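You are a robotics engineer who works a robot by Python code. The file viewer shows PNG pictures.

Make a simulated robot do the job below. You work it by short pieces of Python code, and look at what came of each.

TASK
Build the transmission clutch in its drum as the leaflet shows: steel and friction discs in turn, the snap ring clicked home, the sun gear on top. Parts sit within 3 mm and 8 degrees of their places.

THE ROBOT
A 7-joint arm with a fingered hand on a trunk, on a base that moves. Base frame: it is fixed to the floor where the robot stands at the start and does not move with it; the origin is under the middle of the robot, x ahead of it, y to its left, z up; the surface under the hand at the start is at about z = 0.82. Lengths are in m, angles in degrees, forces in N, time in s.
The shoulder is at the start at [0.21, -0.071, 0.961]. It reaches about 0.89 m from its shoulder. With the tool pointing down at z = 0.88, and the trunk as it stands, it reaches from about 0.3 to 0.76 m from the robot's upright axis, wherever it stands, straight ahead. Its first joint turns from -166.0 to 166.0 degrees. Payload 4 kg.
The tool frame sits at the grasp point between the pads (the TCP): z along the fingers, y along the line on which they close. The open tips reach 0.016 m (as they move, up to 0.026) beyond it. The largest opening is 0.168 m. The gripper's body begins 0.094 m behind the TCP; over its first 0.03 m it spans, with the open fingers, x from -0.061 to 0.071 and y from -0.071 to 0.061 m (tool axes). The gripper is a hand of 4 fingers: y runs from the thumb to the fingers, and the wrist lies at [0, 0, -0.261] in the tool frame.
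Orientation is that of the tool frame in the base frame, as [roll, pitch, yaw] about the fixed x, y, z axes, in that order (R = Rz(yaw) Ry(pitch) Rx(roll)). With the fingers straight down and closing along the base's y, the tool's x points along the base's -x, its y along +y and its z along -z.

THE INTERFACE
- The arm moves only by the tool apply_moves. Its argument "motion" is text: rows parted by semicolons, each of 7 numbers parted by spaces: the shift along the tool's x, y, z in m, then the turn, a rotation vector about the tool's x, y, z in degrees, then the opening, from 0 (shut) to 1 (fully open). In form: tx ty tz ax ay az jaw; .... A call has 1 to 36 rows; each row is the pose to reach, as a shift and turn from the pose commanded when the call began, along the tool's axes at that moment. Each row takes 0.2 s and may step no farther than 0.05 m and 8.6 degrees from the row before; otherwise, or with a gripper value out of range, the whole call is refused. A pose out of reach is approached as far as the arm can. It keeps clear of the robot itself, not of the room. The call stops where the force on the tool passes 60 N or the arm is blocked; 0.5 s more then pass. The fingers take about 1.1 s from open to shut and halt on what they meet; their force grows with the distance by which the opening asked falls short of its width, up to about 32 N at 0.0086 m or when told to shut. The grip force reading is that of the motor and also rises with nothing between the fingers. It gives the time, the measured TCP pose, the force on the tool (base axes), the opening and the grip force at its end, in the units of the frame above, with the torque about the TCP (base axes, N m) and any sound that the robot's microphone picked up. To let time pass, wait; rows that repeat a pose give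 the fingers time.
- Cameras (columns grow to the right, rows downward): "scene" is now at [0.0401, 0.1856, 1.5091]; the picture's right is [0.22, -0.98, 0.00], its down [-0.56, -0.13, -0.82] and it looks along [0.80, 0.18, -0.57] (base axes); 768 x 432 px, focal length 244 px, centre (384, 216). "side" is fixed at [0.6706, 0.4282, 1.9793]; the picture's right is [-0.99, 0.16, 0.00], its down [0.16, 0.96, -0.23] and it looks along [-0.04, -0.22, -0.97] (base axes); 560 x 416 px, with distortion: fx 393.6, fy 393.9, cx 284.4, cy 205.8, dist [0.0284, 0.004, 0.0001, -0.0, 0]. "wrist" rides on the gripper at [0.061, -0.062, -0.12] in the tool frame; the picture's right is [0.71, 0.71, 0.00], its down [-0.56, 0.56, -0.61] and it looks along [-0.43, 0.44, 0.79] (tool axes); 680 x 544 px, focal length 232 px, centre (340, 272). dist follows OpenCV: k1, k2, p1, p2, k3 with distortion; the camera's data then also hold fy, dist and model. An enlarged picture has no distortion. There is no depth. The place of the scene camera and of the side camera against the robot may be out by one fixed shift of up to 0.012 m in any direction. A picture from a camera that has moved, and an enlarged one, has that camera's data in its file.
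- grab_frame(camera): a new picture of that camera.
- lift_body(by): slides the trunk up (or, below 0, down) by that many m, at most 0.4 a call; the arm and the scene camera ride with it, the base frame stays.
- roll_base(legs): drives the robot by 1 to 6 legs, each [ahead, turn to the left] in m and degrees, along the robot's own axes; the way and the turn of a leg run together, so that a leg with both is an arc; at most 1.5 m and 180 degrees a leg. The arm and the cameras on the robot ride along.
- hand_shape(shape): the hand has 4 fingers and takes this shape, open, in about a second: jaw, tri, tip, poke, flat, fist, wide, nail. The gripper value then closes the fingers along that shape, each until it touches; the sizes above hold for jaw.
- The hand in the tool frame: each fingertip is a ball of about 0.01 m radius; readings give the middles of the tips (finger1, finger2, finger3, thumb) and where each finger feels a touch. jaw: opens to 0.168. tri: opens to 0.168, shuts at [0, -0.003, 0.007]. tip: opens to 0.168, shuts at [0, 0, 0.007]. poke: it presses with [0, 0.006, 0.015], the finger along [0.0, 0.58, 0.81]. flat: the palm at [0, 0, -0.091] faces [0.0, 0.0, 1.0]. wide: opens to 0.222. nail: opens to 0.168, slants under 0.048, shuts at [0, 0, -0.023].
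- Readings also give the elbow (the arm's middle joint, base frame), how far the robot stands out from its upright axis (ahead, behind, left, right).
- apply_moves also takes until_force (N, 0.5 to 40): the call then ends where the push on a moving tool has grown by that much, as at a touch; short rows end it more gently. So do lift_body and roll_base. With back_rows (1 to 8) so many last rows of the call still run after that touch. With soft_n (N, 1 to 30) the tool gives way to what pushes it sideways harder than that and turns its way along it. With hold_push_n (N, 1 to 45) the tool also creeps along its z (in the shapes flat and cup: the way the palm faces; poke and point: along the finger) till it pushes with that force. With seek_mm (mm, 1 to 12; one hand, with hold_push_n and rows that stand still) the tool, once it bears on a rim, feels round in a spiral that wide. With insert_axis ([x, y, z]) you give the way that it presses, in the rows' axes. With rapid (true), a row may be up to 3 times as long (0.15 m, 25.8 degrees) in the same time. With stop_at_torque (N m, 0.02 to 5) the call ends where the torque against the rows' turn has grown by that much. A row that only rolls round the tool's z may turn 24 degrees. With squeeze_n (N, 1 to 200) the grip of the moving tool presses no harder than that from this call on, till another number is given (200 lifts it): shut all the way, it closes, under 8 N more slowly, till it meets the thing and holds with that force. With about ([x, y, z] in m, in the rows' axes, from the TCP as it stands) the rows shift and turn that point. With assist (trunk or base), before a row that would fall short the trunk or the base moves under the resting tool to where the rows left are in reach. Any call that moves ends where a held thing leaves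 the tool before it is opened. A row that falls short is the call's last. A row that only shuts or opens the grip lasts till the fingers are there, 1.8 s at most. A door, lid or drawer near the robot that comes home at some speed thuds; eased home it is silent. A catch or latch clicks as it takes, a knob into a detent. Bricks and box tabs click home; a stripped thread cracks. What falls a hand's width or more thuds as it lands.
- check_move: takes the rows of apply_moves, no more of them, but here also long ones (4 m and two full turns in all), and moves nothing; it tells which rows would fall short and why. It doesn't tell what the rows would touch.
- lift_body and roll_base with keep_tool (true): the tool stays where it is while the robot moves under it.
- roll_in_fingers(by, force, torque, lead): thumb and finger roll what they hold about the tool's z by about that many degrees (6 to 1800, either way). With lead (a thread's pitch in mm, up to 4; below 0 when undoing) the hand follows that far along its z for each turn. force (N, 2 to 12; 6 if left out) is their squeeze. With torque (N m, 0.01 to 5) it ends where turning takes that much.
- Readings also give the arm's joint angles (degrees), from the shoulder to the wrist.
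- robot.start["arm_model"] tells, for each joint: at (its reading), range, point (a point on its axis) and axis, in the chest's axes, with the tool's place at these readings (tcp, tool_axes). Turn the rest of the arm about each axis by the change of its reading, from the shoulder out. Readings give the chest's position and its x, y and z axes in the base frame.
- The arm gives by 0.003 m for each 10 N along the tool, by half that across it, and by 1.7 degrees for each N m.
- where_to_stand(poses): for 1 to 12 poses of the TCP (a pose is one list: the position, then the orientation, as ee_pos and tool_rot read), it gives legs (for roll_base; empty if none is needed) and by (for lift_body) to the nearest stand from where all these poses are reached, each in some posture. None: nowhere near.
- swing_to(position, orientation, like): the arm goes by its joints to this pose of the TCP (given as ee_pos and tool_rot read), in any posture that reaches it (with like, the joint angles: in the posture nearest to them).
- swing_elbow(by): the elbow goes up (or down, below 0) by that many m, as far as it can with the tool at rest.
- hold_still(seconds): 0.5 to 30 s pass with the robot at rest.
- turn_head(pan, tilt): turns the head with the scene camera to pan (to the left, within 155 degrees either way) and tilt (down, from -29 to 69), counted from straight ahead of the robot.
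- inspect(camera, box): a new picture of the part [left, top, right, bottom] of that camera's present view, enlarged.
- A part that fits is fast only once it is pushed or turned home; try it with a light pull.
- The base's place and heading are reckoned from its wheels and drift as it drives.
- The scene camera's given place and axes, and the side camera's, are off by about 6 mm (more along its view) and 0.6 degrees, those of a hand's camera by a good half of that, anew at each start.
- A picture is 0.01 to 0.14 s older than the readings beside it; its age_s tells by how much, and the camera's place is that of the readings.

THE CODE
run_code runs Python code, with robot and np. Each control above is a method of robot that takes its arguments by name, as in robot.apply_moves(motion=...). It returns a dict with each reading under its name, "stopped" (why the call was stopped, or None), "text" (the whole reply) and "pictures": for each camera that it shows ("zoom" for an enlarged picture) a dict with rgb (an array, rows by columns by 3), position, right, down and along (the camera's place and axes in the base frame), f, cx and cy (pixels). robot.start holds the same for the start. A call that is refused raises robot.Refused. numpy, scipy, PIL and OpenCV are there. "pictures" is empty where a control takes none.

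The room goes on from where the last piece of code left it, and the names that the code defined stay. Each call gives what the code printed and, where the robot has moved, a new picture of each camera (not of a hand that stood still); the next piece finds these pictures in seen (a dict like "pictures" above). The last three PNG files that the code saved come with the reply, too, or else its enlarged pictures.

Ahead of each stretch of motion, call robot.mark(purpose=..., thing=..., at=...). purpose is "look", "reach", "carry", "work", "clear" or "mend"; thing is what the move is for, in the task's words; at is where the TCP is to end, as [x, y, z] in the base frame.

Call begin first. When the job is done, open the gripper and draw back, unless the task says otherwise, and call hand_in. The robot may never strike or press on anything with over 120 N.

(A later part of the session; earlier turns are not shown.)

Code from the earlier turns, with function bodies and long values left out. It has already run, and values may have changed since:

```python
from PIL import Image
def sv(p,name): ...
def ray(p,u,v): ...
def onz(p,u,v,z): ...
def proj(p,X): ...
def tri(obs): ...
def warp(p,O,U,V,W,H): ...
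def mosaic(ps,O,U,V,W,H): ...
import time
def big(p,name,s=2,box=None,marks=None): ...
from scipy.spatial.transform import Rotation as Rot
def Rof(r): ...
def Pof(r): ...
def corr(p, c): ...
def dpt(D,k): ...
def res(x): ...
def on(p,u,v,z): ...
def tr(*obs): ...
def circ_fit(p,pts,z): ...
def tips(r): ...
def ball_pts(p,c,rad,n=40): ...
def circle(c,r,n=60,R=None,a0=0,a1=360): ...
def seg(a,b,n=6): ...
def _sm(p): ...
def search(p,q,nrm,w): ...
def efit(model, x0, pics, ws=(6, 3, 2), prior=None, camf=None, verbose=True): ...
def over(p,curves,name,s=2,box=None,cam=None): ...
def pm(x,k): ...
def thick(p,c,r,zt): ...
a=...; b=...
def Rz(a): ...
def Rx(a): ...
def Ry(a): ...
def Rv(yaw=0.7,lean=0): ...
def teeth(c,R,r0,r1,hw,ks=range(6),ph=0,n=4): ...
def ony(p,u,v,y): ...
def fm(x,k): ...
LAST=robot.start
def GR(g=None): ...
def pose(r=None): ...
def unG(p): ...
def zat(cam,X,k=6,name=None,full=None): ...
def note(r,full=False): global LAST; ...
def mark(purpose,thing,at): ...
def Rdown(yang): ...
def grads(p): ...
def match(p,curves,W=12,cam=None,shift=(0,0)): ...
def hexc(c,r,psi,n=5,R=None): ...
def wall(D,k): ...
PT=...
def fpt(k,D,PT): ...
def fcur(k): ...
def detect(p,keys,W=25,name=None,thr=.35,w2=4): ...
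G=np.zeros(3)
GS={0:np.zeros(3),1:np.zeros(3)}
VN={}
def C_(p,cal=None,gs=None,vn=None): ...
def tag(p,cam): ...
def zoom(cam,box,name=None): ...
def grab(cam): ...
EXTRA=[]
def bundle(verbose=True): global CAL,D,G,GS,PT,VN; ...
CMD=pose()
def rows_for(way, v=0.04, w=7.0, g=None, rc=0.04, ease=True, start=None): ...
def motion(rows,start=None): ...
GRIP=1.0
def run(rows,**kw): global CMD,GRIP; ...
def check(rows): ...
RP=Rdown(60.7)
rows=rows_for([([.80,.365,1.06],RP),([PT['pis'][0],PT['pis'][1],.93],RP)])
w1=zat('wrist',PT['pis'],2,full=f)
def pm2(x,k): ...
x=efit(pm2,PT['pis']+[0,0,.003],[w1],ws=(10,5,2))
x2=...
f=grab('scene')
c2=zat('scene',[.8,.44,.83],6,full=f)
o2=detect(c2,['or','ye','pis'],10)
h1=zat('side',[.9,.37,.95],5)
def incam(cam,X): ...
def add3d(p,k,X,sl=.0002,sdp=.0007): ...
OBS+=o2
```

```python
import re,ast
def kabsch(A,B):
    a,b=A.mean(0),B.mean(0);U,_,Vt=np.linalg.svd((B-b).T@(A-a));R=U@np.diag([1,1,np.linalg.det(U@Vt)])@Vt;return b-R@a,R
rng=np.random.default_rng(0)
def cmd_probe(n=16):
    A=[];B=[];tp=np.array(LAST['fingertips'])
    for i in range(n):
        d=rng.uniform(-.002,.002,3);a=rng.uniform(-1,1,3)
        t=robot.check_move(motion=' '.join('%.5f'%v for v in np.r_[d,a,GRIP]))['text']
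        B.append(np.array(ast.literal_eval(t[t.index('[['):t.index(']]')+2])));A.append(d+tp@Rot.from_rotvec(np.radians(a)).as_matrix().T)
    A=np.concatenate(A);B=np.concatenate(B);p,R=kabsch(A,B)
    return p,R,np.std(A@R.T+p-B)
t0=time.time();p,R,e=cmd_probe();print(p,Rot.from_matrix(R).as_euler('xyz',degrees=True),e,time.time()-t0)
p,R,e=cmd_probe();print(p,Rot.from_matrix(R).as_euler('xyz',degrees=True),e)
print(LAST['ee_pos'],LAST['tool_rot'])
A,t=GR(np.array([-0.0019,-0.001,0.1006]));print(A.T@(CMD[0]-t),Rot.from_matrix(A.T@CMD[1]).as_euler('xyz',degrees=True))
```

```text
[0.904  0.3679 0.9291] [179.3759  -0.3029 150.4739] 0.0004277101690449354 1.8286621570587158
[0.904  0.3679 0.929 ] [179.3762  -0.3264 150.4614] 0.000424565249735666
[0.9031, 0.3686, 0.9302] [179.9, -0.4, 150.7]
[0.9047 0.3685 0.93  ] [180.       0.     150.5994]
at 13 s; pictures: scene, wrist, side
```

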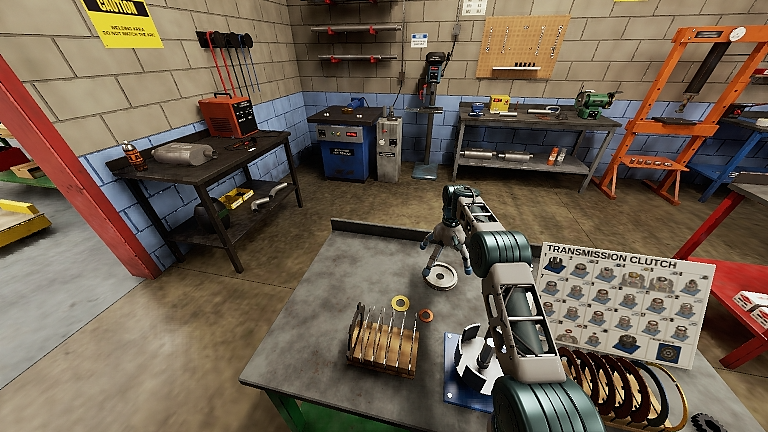

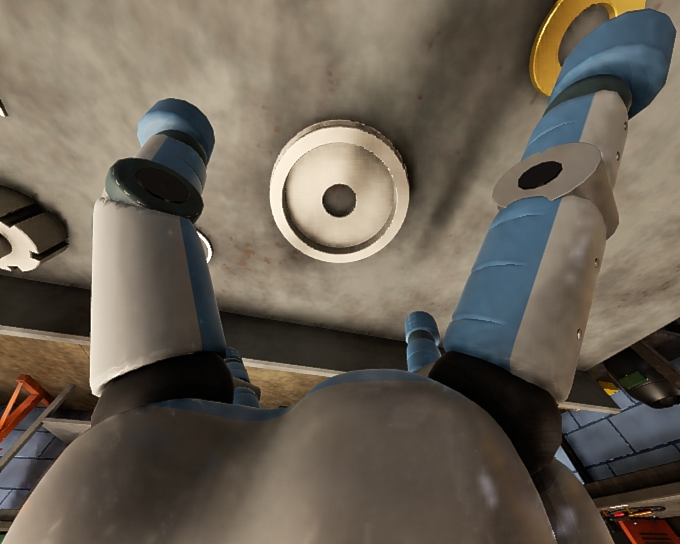

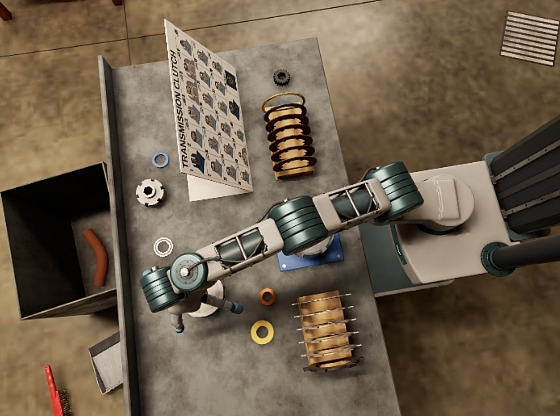

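```python
RC=Rof(LAST)   # estimate of the commanded orientation, reported frame
def cmd():
    A,t=GR();return pose()[0],A@RC
def rows_for(way,v=.04,w=7.,g=None,rc=.04,ease=True,start=None,_f=rows_for):
    return _f(way,v,w,g,rc,ease,start or cmd())
def motion(rows,start=None):
    p0,R0=start or cmd()
    return '; '.join(' '.join('%.5f'%a for a in np.r_[R0.T@(p-p0),np.degrees(Rot.from_matrix(R0.T@R).as_rotvec()),g]) for p,R,g in rows)
def blend(Ra,Rb,k): return Rot.from_rotvec(k*Rot.from_matrix(Rb@Ra.T).as_rotvec()).as_matrix()@Ra
def run(rows,show=False,**kw):
    global GRIP,RC
    r=robot.apply_moves(motion=motion(rows),**kw);note(r);GRIP=rows[-1][2]
    RC=Rof(r) if (r['stopped'] or 'soft_n' in kw) else blend(GR()[0].T@rows[-1][1],Rof(r),.5)
    p,R=pose();print('    err mm',((p-rows[-1][0])*1000).round(1),'deg',np.degrees(Rot.from_matrix(R@rows[-1][1].T).as_rotvec()).round(2),'q',r['joint angles'],'chest z',r['chest position'][2])
    if show: print('    tips',r['fingertips'])
    return r
def grip(g,n=1,**kw):
    p,R=cmd();return run([(p,R,g)]*n,show=True,**kw)
OPEN=lambda w: float(np.clip(w/.168,0,1))
tgt=np.array([PT['pis'][0],PT['pis'][1],.8475])
r=run(rows_for([(tgt,RP)],v=.025,g=(1.0,OPEN(.150))),show=True)
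w1=zat('wrist',PT['pis'],1.3);x=efit(pm2,PT['pis'],[w1],ws=(10,5,2));print(x,PT['pis'],pose()[1].T@(x-pose()[0]))
tp=pose()[0]+np.array(LAST['fingertips'])@pose()[1].T
big(w1,'a.png',2,None,[proj(C_(w1),c) for c in pm2(x,0)]+[ball_pts(w1,c,.01) for c in tp[[1,3]]])
```

```text
t 14.5 p [0.9023 0.3757 0.8463] rot [179.7, 0.4, 150.9] F [2.8, 3.4, -0.7] M [0.03, -0.02, 0.03] w 0.153 g 0.0 stop None
    touch: [-, [0.0014, 0.0834, 0.004], -, -]
    joints allow a turn about the tool's z of: [220.0, -130.0]
    err mm [ 0.9  2.4 -1.2] deg [ 0.07 -0.5   0.27] q [8.4, -24.0, 63.0, 50.7, 0.0, 65.9, -44.8] chest z 1.1018
    tips [[0.1229, -0.0004, -0.0123], [-0.0003, 0.0896, 0.0051], [-0.1229, -0.0008, -0.0114], [0.0, -0.0827, 0.0073]]
n [31] med 0.59
[0.9014 0.3705 0.847 ] [0.9014 0.3733 0.8454] [-0.0017 -0.0051 -0.0007]
at 15 s; pictures: scene, wrist, side, a.png
```

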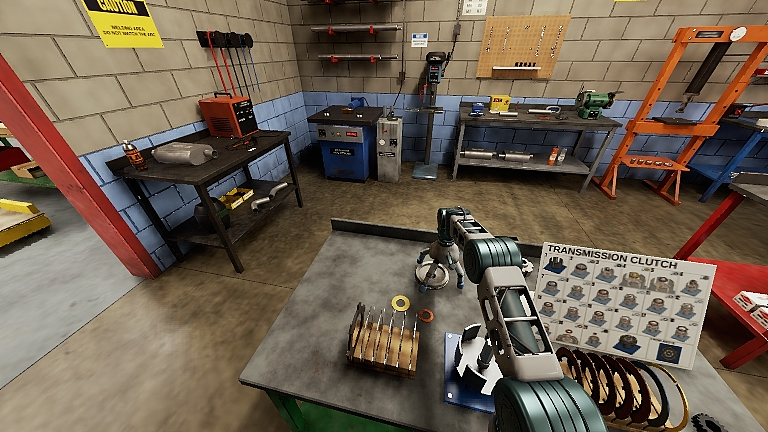

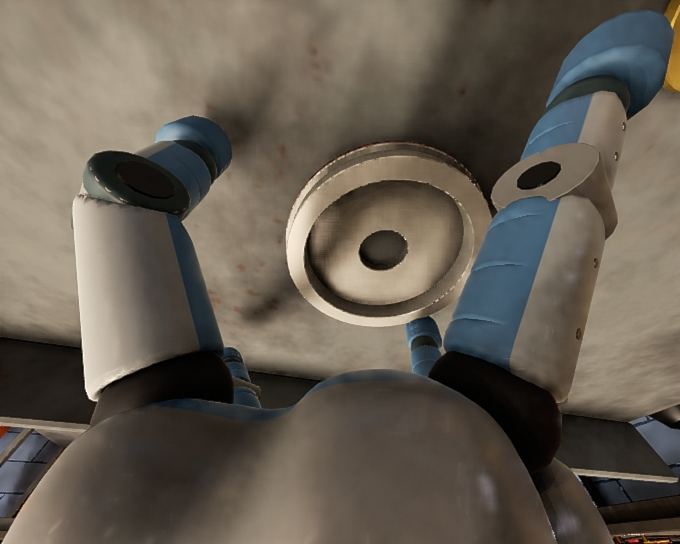

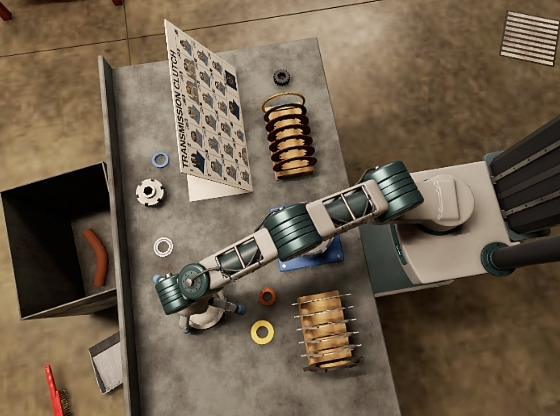

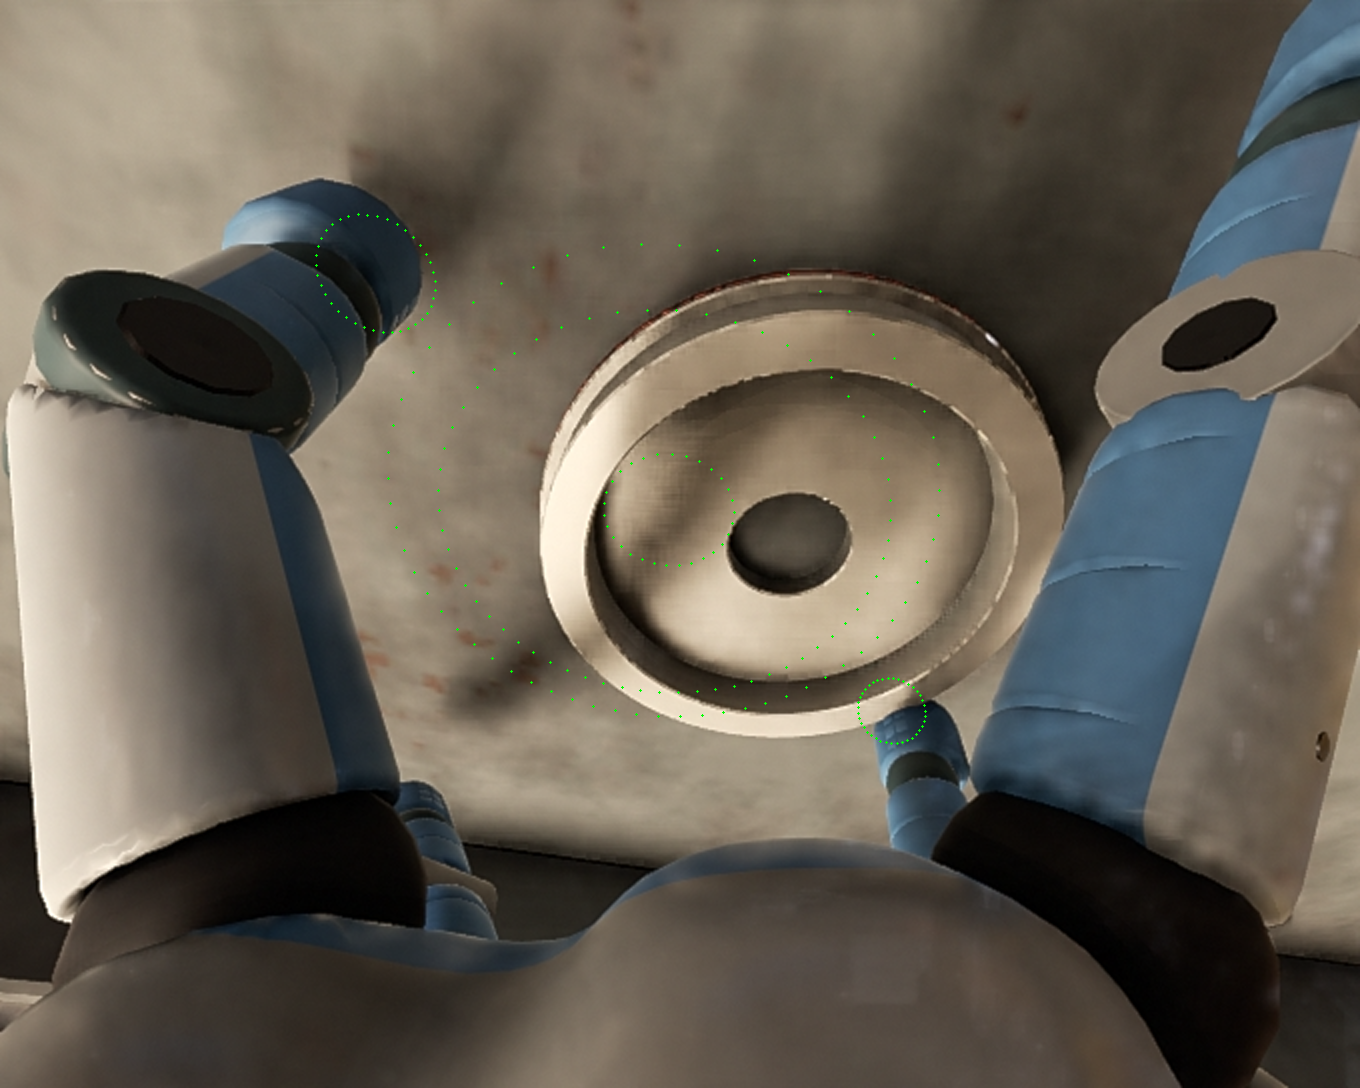

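```python
f=grab('scene');c2=zat('scene',[.88,.40,.86],6,full=f)
h1=zat('side',[.9,.37,.87],5)
big(h1,'b.png',2,None,[ball_pts(h1,c,.01) for c in tp]+[proj(C_(h1),c) for c in pm2(PT['pis'],0)])
big(c2,'c.png',2,None,[ball_pts(c2,c,.01) for c in tp]+[proj(C_(c2),c) for c in pm2(PT['pis'],0)])
x=on(w1,790/2,543/2,.8314)+[0,0,.014];print(x)
x=efit(pm2,x,[w1],ws=(14,6,3,2));print(x,PT['pis'],pose()[1].T@(x-pose()[0]))
over(w1,pm2(x,0),'a.png',2)
print(LAST['text'])
```

```text
[0.902  0.404  0.8454]
n [149] med 0.28
[0.9031 0.4041 0.8458] [0.9014 0.3733 0.8454] [0.013  0.0252 0.0006]
clock: 14.5
ee_pos: [0.9052, 0.3752, 0.8463]
tool_rot: [179.7, 0.4, 150.9]
wrist_force: [2.8, 3.4, -0.7]
ft_torque: [0.03, -0.02, 0.03]
gripper_width: 0.153
grip_force: 0.0
shape: tip
fingertips: [[0.1229, -0.0004, -0.0123], [-0.0003, 0.0896, 0.0051], [-0.1229, -0.0008, -0.0114], [0.0, -0.0827, 0.0073]]
touch: [-, [0.0014, 0.0834, 0.004], -, -]
joint angles: [8.4, -24.0, 63.0, 50.7, 0.0, 65.9, -44.8]
elbow: [0.6375, 0.2989, 1.1864]
joints allow a turn about the tool's z of: [220.0, -130.0]
trunk travel left (down, up): [-0.585, 0.005]
robot x, y, heading: [0.1729, 0.2517, 0.5]
stands out: [0.857, 0.255, 0.267, 0.267]
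chest position: [0.173, 0.2505, 1.1018]
chest axes: [[1.0, 0.0083, -0.0001], [-0.0083, 1.0, -0.0004], [0.0001, 0.0004, 1.0]]
head pan, tilt: [12.7, 35.1]
at 15 s; pictures: b.png, c.png, a.png
```

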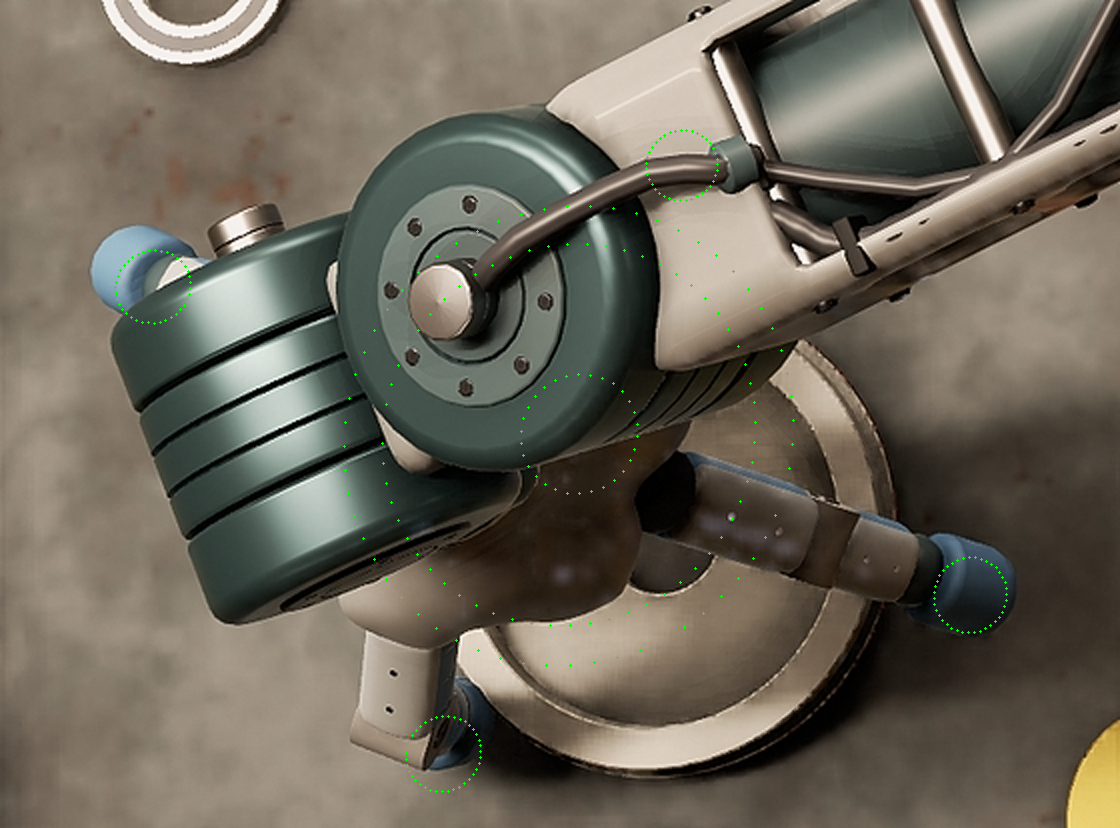

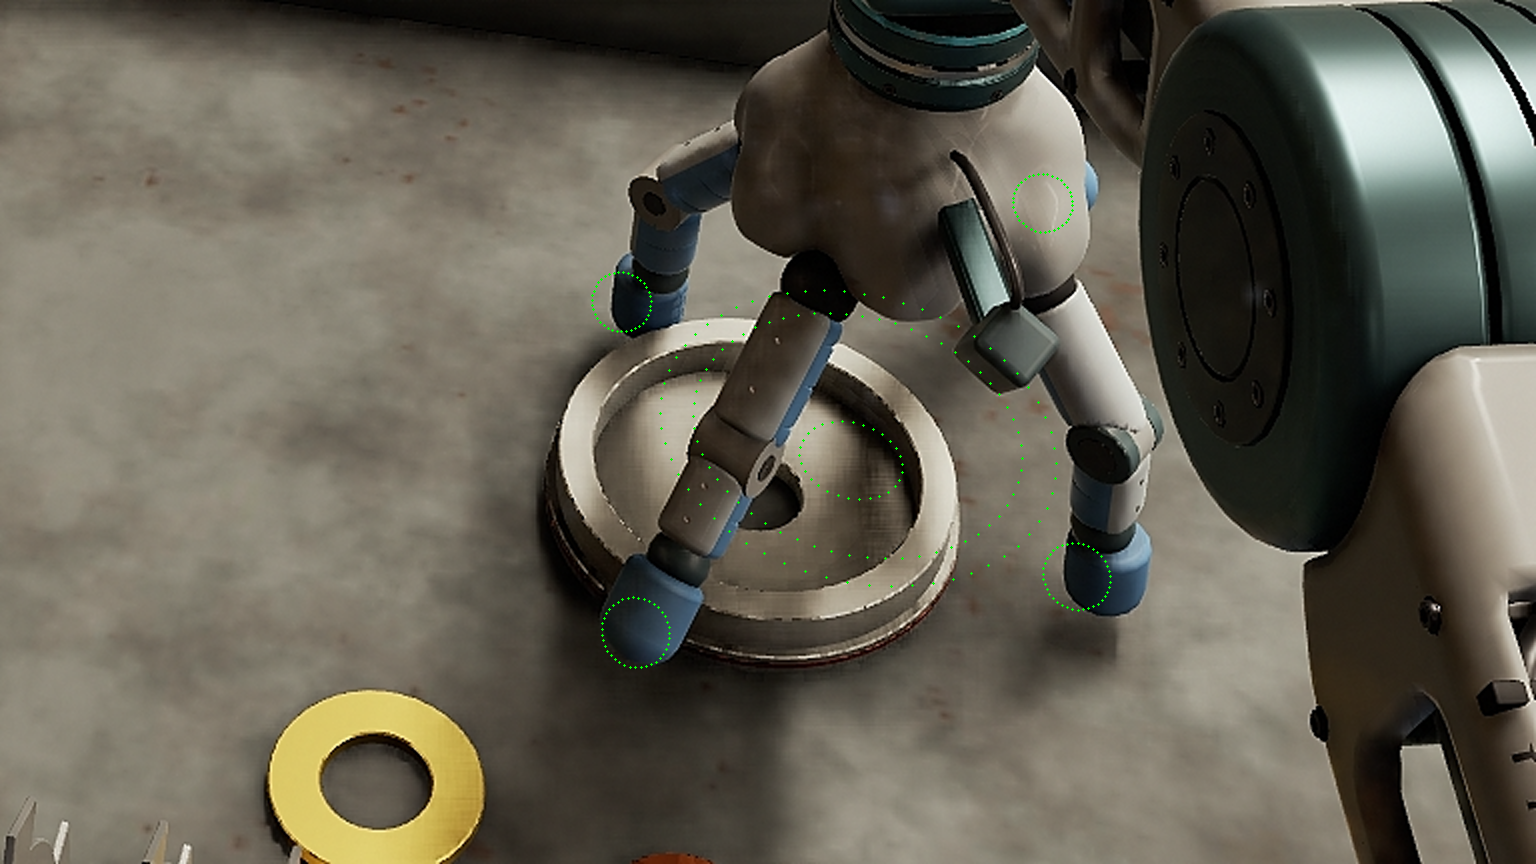

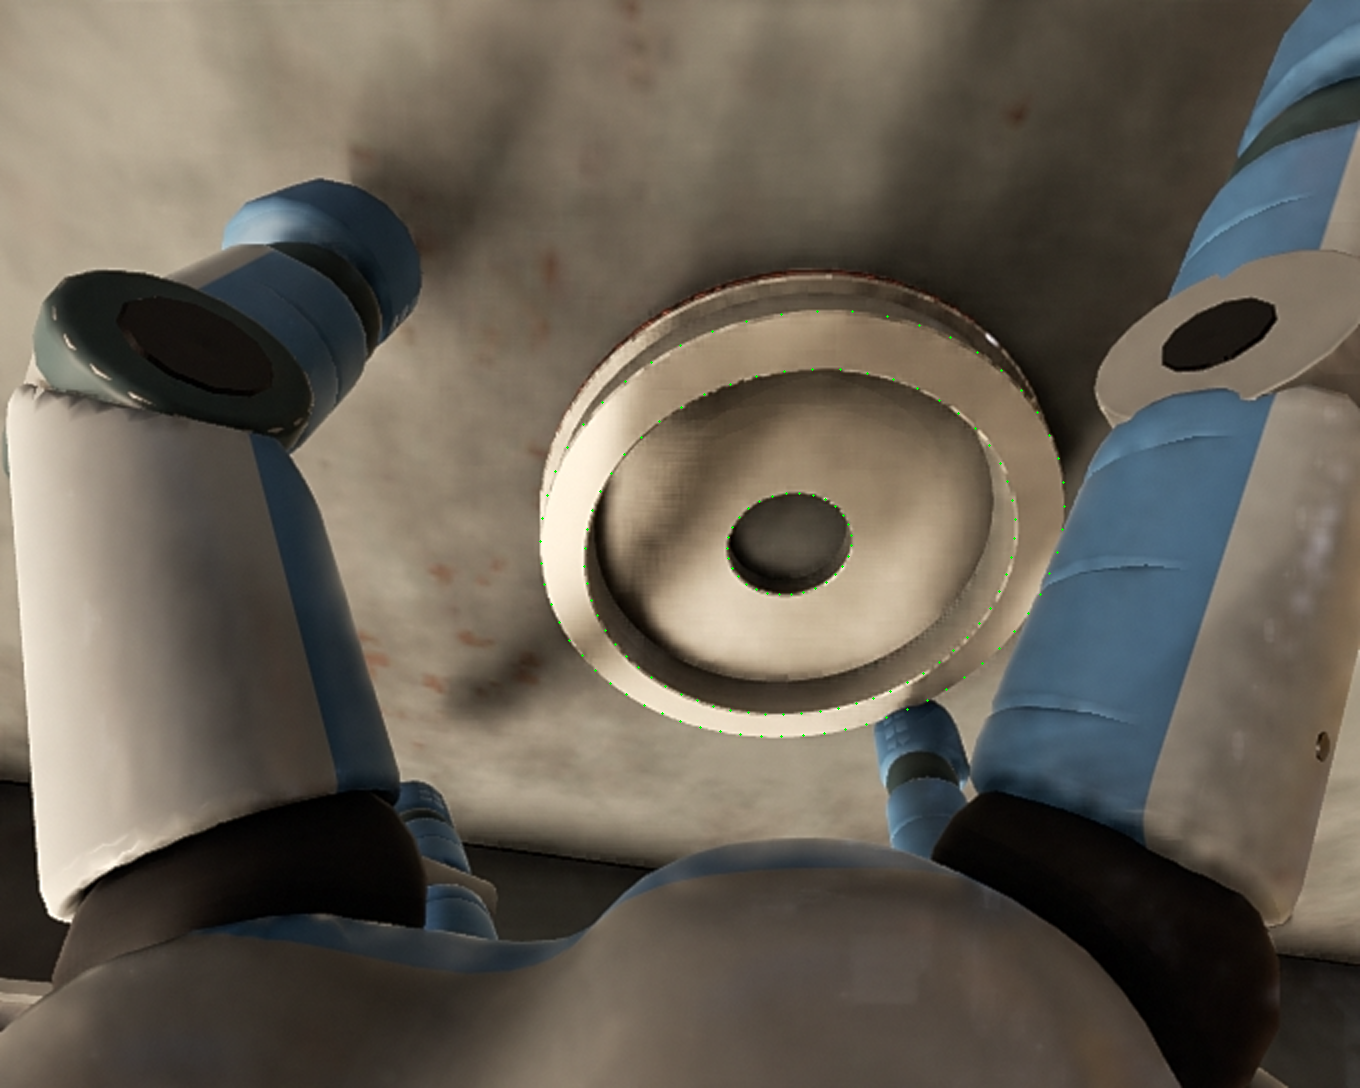

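```python
r=robot.grab_frame(camera='wrist');print(r['text']);print(r.keys())
p=r['pictures']['wrist'];print({k:v for k,v in p.items() if k!='rgb'})
print({k:v for k,v in LAST['pictures']['wrist'].items() if k!='rgb'})
a=np.asarray(LAST['pictures']['wrist']['rgb']).astype(np.uint8);b=np.asarray(p['rgb']).astype(np.uint8)
Image.fromarray(np.hstack([a,b])).save('a.png')
st=(np.array([0.9002,0.3691,0.9302]),Rz(.07)@Rot.from_euler('xyz',[179.9,-.4,150.7],degrees=True).as_matrix())
print(motion(rows_for([(tgt,RP)],v=.025,g=(1.0,OPEN(.150)),start=st),start=st).replace('; ','\n'))
```

```text
taken
dict_keys(['stopped', 'text', 'taken', 'pictures'])
{'position': array([0.8202, 0.3479, 0.9663]), 'right': array([-0.2674,  0.9636, -0.0026]), 'down': array([0.7569, 0.2117, 0.6182]), 'along': array([ 0.5963,  0.1632, -0.786 ]), 'f': 231.8, 'cx': 340.0, 'cy': 272.0, 'age_s': 0.028}
Traceback (most recent call last):
  File "code25", line 4, in <module>
    print({k:v for k,v in LAST['pictures']['wrist'].items() if k!='rgb'})
                          ~~~~~~~~~~~~~~~~^^^^^^^^^
KeyError: 'wrist'
at 15 s; pictures: none, as the robot has not moved
```

```python
st=(np.array([0.9002,0.3691,0.9302]),Rz(.07)@Rot.from_euler('xyz',[179.9,-.4,150.7],degrees=True).as_matrix())
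print(motion(rows_for([(tgt,RP)],v=.025,g=(1.0,OPEN(.150)),start=st),start=st).replace('; ','\n'))
print(robot.check_move(motion='0 0 0 0 0 0 %.3f'%GRIP)['text'])
print(tgt,RP,GS,G)
w2=zat('wrist',tp[1],6,'a.png')
print(pose()[0],Pof(LAST))
```

```text
0.00007 0.00063 0.01262 0.01522 -0.06104 0.01063 0.97662
0.00019 0.00177 0.03563 0.04297 -0.17231 0.03000 0.93410
0.00031 0.00290 0.05859 0.07066 -0.28338 0.04934 0.89286
0.00041 0.00376 0.07580 0.09142 -0.36664 0.06383 0.89286
0.00044 0.00410 0.08271 0.09976 -0.40006 0.06965 0.89286
every row is in reach
fingertips at the last pose, as now bent (base frame): [[0.797, 0.433, 0.859], [0.945, 0.442, 0.839], [1.013, 0.311, 0.86], [0.864, 0.299, 0.84]]
[0.9014 0.3733 0.8475] [[-0.8721  0.4894  0.    ]
 [ 0.4894  0.8721  0.    ]
 [ 0.      0.     -1.    ]] {0: array([0., 0., 0.]), 1: array([-0.0024, -0.0006,  0.0726])} [-0.0024 -0.0006  0.0726]
[0.9023 0.3757 0.8463] [0.9052 0.3752 0.8463]
at 15 s; pictures: scene, wrist, side, a.png
```

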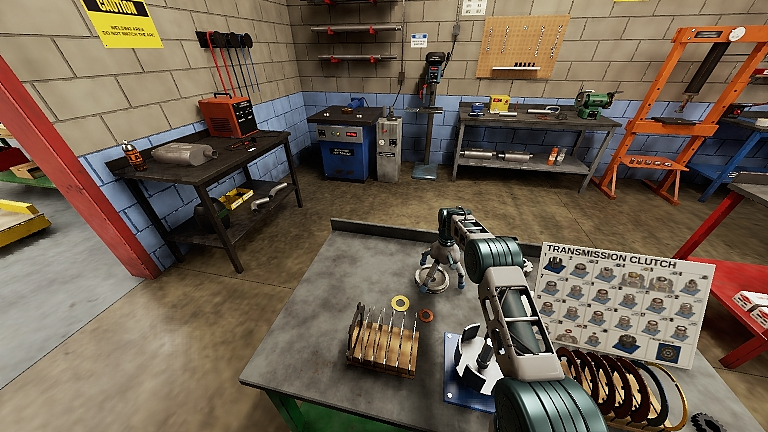

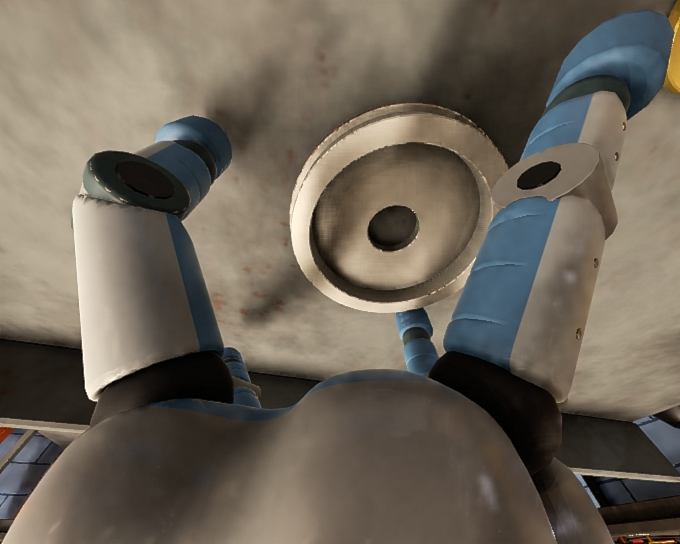

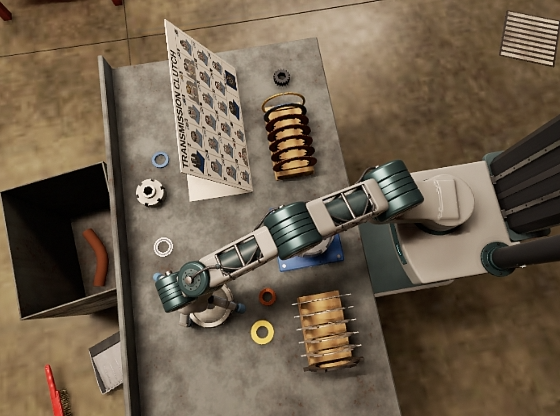

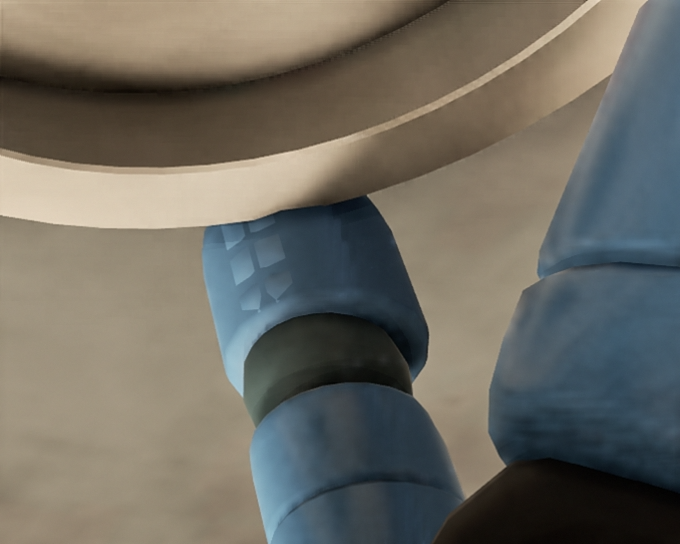

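```python
r=note(robot.hold_still(seconds=0.5),True)
tp=pose()[0]+np.array(LAST['fingertips'])@pose()[1].T
f=grab('wrist');w1=zat('wrist',tgt,1.3,full=f)
x=on(f,392,228,.8314)+[0,0,.014];print(x)
x=efit(pm2,x,[w1],ws=(14,6,3,2));print(x,PT['pis'],pose()[1].T@(x-pose()[0]))
big(w1,'a.png',2,None,[proj(C_(w1),c) for c in pm2(x,0)]+[ball_pts(w1,c,.01) for c in tp])
f=grab('scene');c2=zat('scene',[.88,.40,.86],6,full=f)
h1=zat('side',[.9,.37,.87],5)
big(h1,'b.png',2,None,[ball_pts(h1,c,.01) for c in tp]+[proj(C_(h1),c) for c in pm2(x,0)])
big(c2,'c.png',2,None,[ball_pts(c2,c,.01) for c in tp]+[proj(C_(c2),c) for c in pm2(x,0)])
```

```text
clock: 15.7
ee_pos: [0.9043, 0.3715, 0.8468]
tool_rot: [-180.0, 0.3, 150.4]
wrist_force: [1.3, -0.2, 0.2]
mean force: [1.11, 0.77, 0.14]
ft_torque: [0.0, -0.01, -0.05]
gripper_width: 0.1479
grip_force: 0.0
shape: tip
fingertips: [[0.1243, 0.0, -0.0127], [0.0006, 0.0786, 0.0078], [-0.1248, -0.0002, -0.0129], [0.0006, -0.0837, 0.0064]]
touch: [-, [0.0042, 0.0714, 0.0068], -, -]
joint angles: [8.4, -24.0, 62.9, 50.8, 0.4, 66.1, -44.9]
elbow: [0.6375, 0.2989, 1.1864]
trunk travel left (down, up): [-0.585, 0.005]
robot x, y, heading: [0.1729, 0.2517, 0.4]
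stands out: [0.857, 0.255, 0.267, 0.267]
chest position: [0.173, 0.2502, 1.1019]
chest axes: [[1.0, 0.007, -0.0001], [-0.007, 1.0, -0.0001], [0.0001, 0.0001, 1.0]]
head pan, tilt: [12.7, 35.1]
[0.8784 0.4039 0.8454]
n [139] med 0.26
[0.878  0.4024 0.8467] [0.9014 0.3733 0.8454] [ 0.0354  0.0149 -0.0001]
at 16 s; pictures: scene, wrist, side, a.png, b.png, c.png
```

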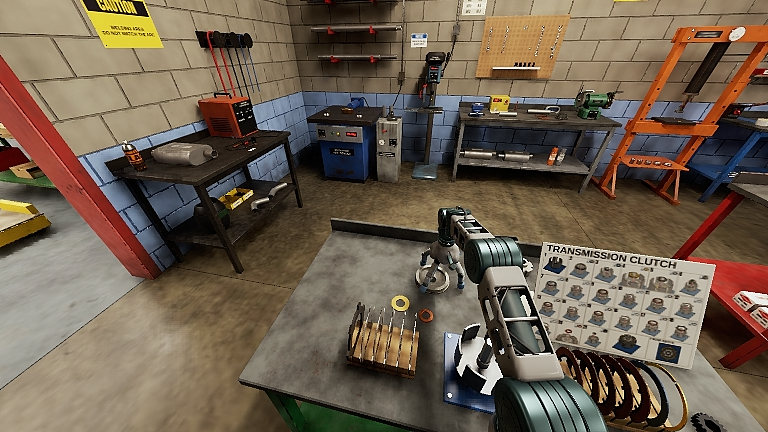

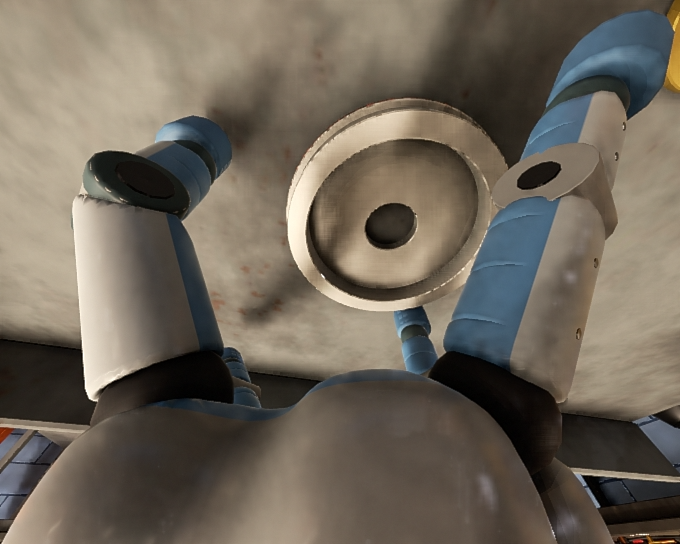

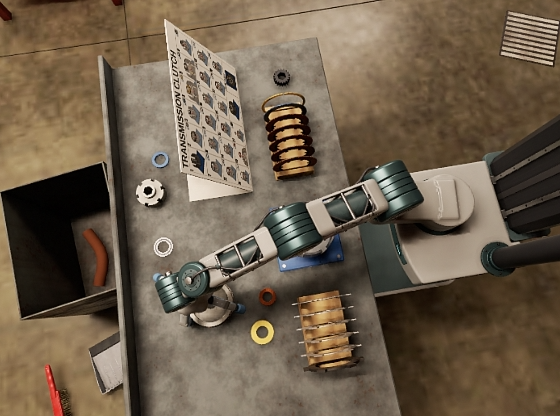

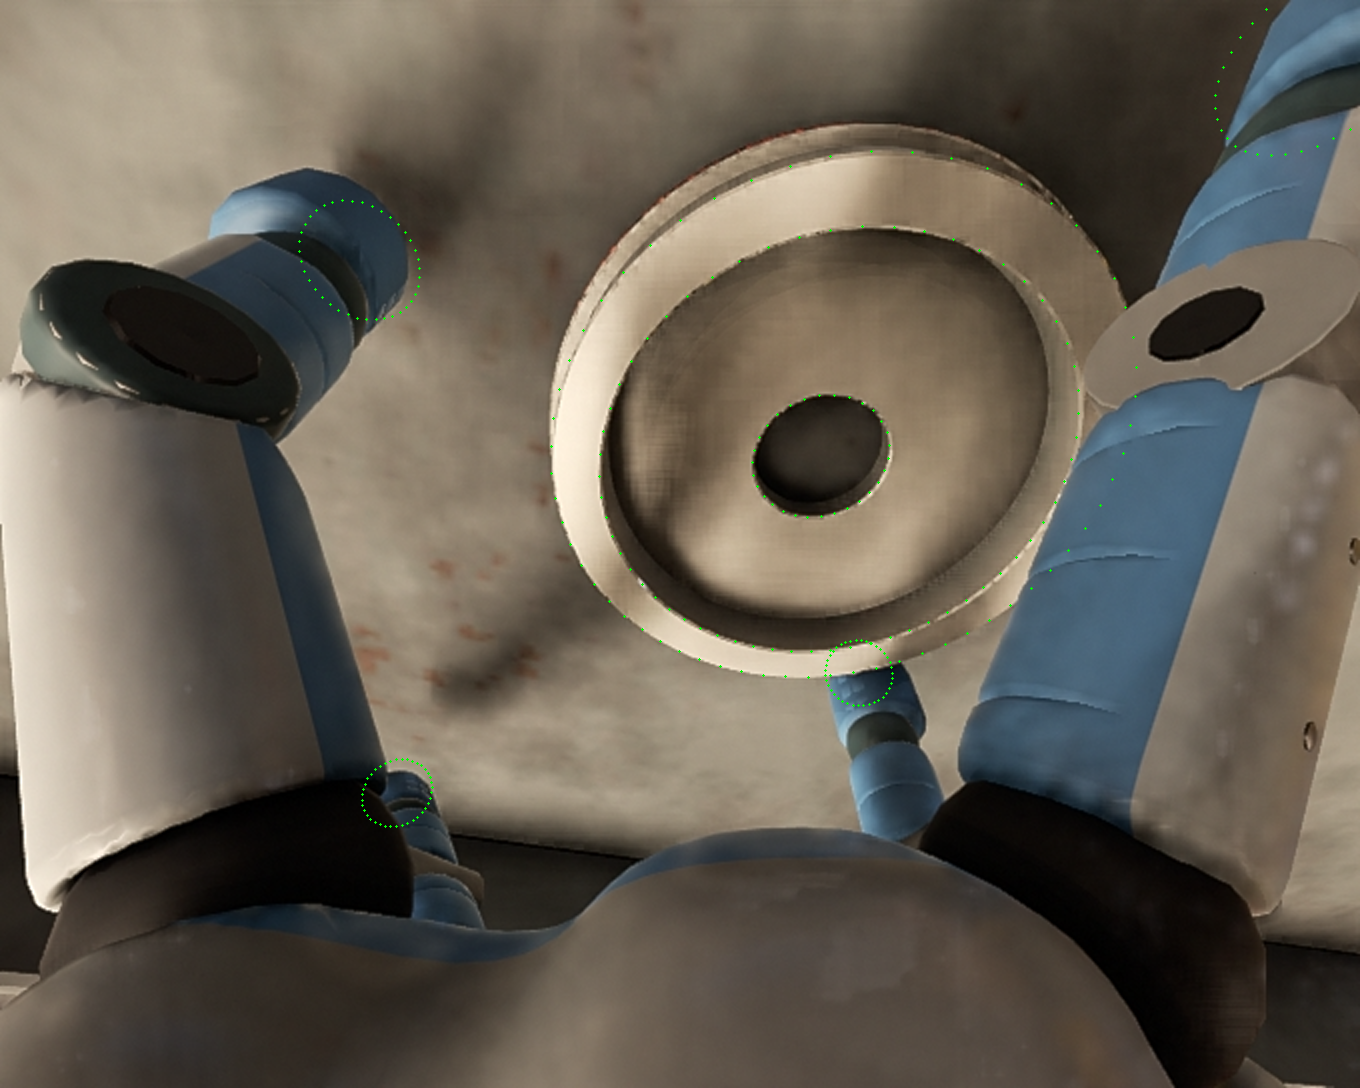

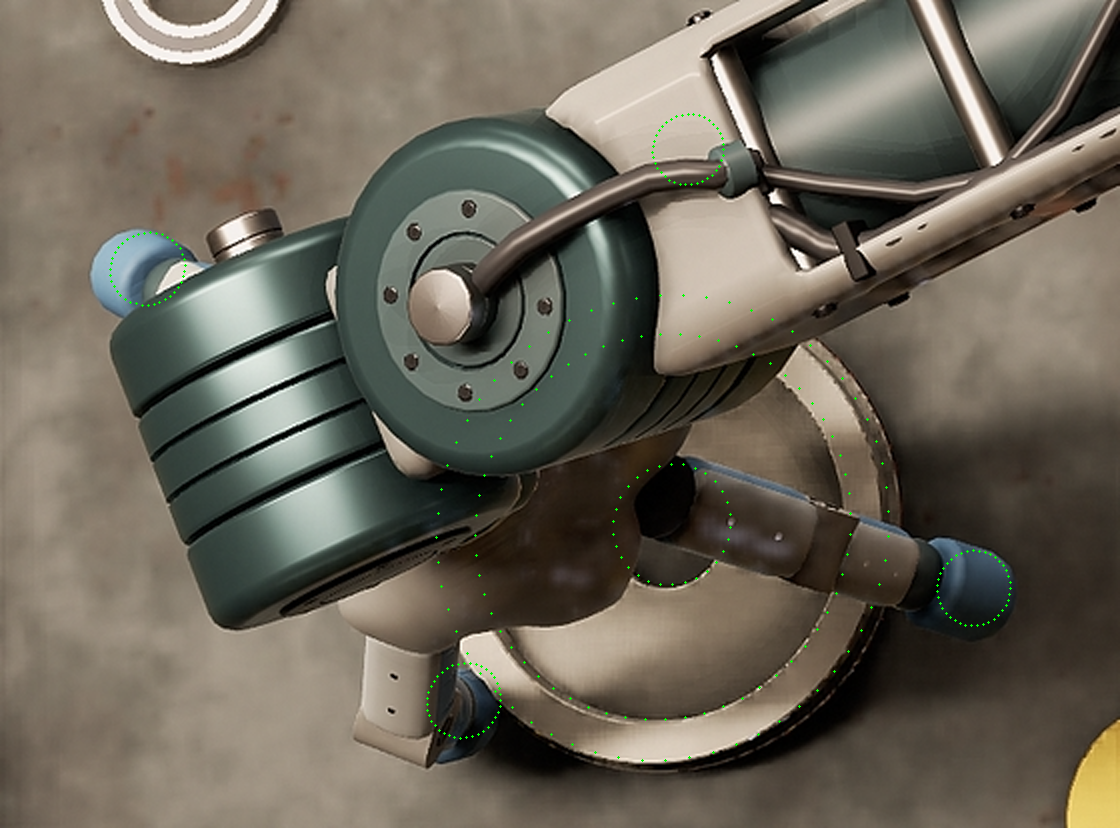

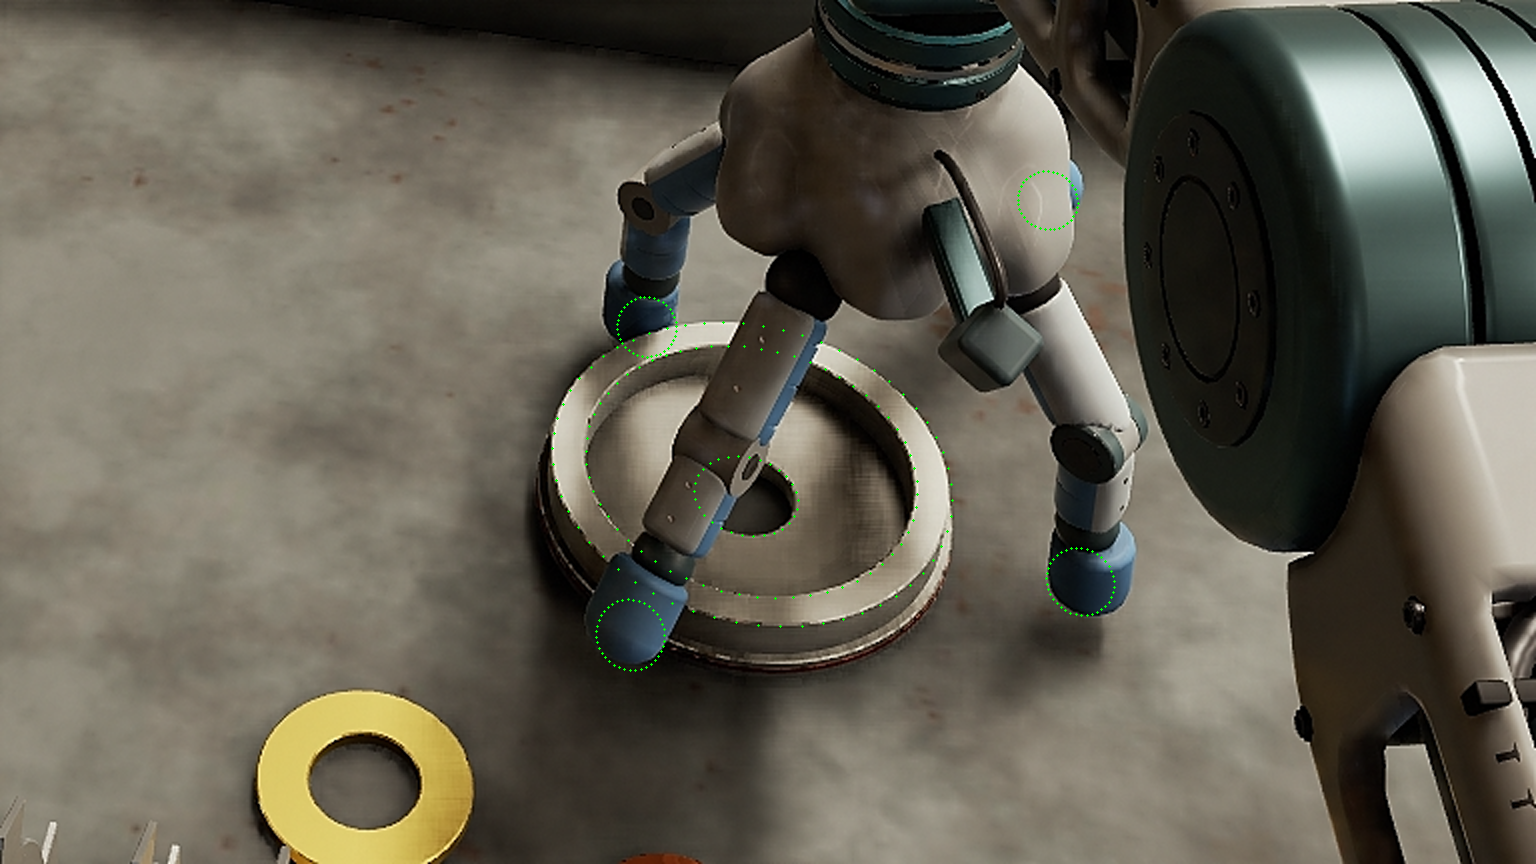

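```python
PC=x.copy();p0,R0=cmd()
tgt=np.array([PC[0],PC[1],p0[2]+.001])
mark('mend','piston',tgt)
rows=rows_for([(p0+R0@[.006,.012,-.001],RP),(tgt,RP)],v=.008,g=1.0,rc=.008)
r=run(rows,show=True)
w1=zat('wrist',tgt,1.3);x=efit(pm2,PC,[w1],ws=(10,5,2));print(x,PC,pose()[1].T@(x-pose()[0]))
```

```text
t 17.7 p [0.8791 0.4023 0.8473] rot [-179.7, -0.1, 150.7] F [0.0, 0.0, 0.2] M [0.02, 0.04, -0.01] w 0.168 g 0.0 stop None
    joints allow a turn about the tool's z of: [220.0, -130.0]
    err mm [ 1.1 -0.1 -0.5] deg [-0.21  0.23  0.07] q [8.5, -28.0, 59.5, 57.0, 0.3, 63.8, -41.0] chest z 1.1019
    tips [[0.1243, 0.0, -0.0127], [0.0002, 0.0924, 0.0069], [-0.1248, -0.0002, -0.0129], [0.0004, -0.0933, 0.0069]]
n [149] med 0.26
[0.8795 0.4039 0.846 ] [0.878  0.4024 0.8467] [0.0004 0.0016 0.0013]
at 18 s; pictures: scene, wrist, side, 122_zoom.png
```

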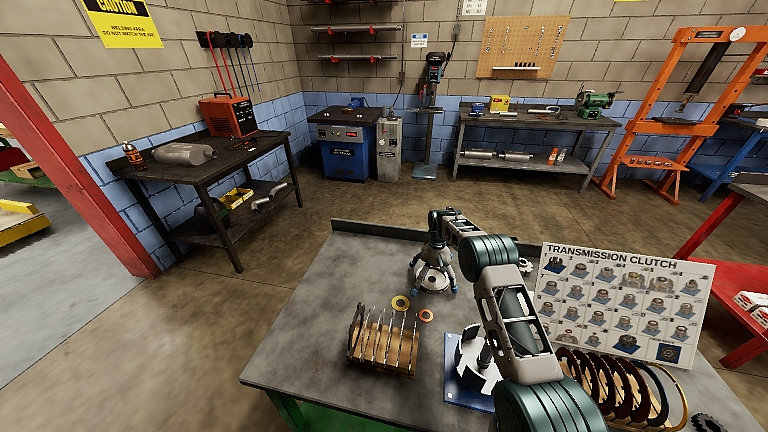

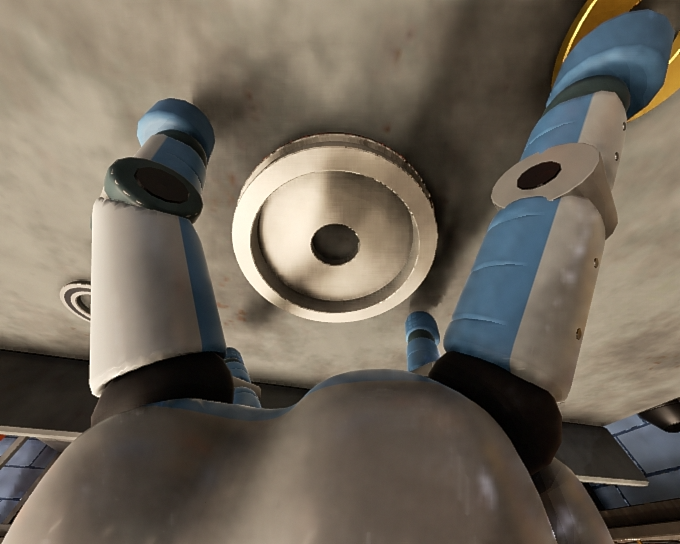

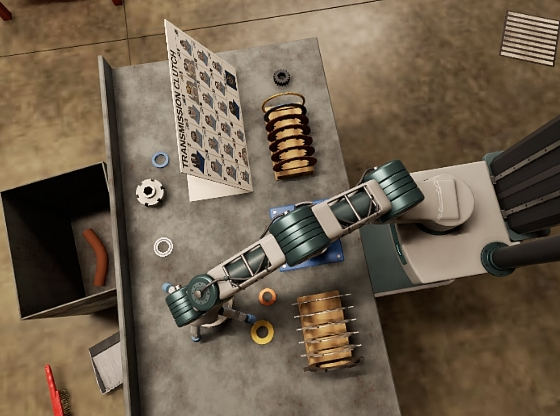

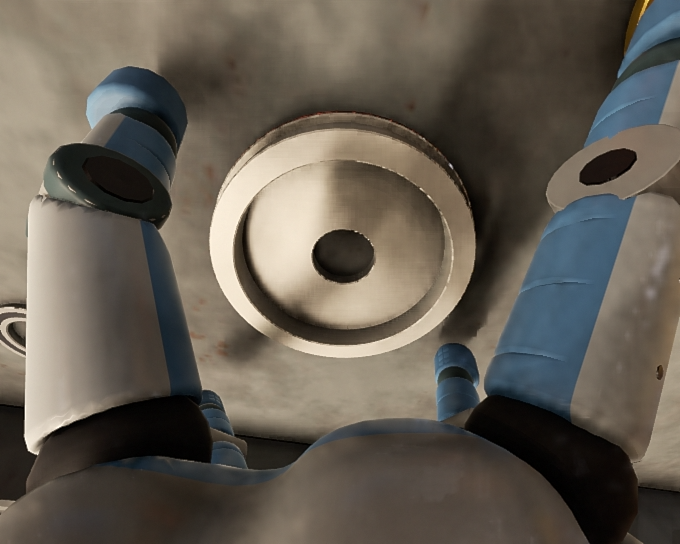

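```python
mark('reach','piston',tgt)
r=grip(0.0,squeeze_n=7)
w1=zat('wrist',tgt,1.3);x=efit(pm2,x,[w1],ws=(10,5,2));print(x,pose()[1].T@(x-pose()[0]))
tp=pose()[0]+np.array(LAST['fingertips'])@pose()[1].T
big(w1,'a.png',2,None,[proj(C_(w1),c) for c in pm2(x,0)]+[ball_pts(w1,c,.01) for c in tp])
c2=zat('scene',[.88,.40,.87],6,'b.png')
```

```text
t 20.4 p [0.8791 0.4025 0.8471] rot [-179.7, -0.1, 150.7] F [-0.2, -0.5, -0.1] M [-0.04, 0.0, 0.02] w 0.121 g 7.5 stop None
    mean force: [0.0, 0.0, 0.0]
    touch: [-, [-0.0004, 0.0624, 0.0078], -, [0.0001, -0.062, 0.0076]]
    joints allow a turn about the tool's z of: [220.0, -130.0]
    err mm [-0.   0.2 -0.2] deg [-0.11  0.12  0.04] q [8.4, -27.9, 59.5, 57.0, 0.3, 63.9, -40.9] chest z 1.1019
    tips [[0.1149, 0.0, -0.0047], [0.0006, 0.0699, 0.0074], [-0.1151, -0.0002, -0.0051], [-0.0003, -0.0693, 0.0071]]
n [149] med 0.31
[0.8801 0.4048 0.846 ] [0.0002 0.0025 0.0011]
at 20 s; pictures: scene, wrist, side, a.png, b.png
```

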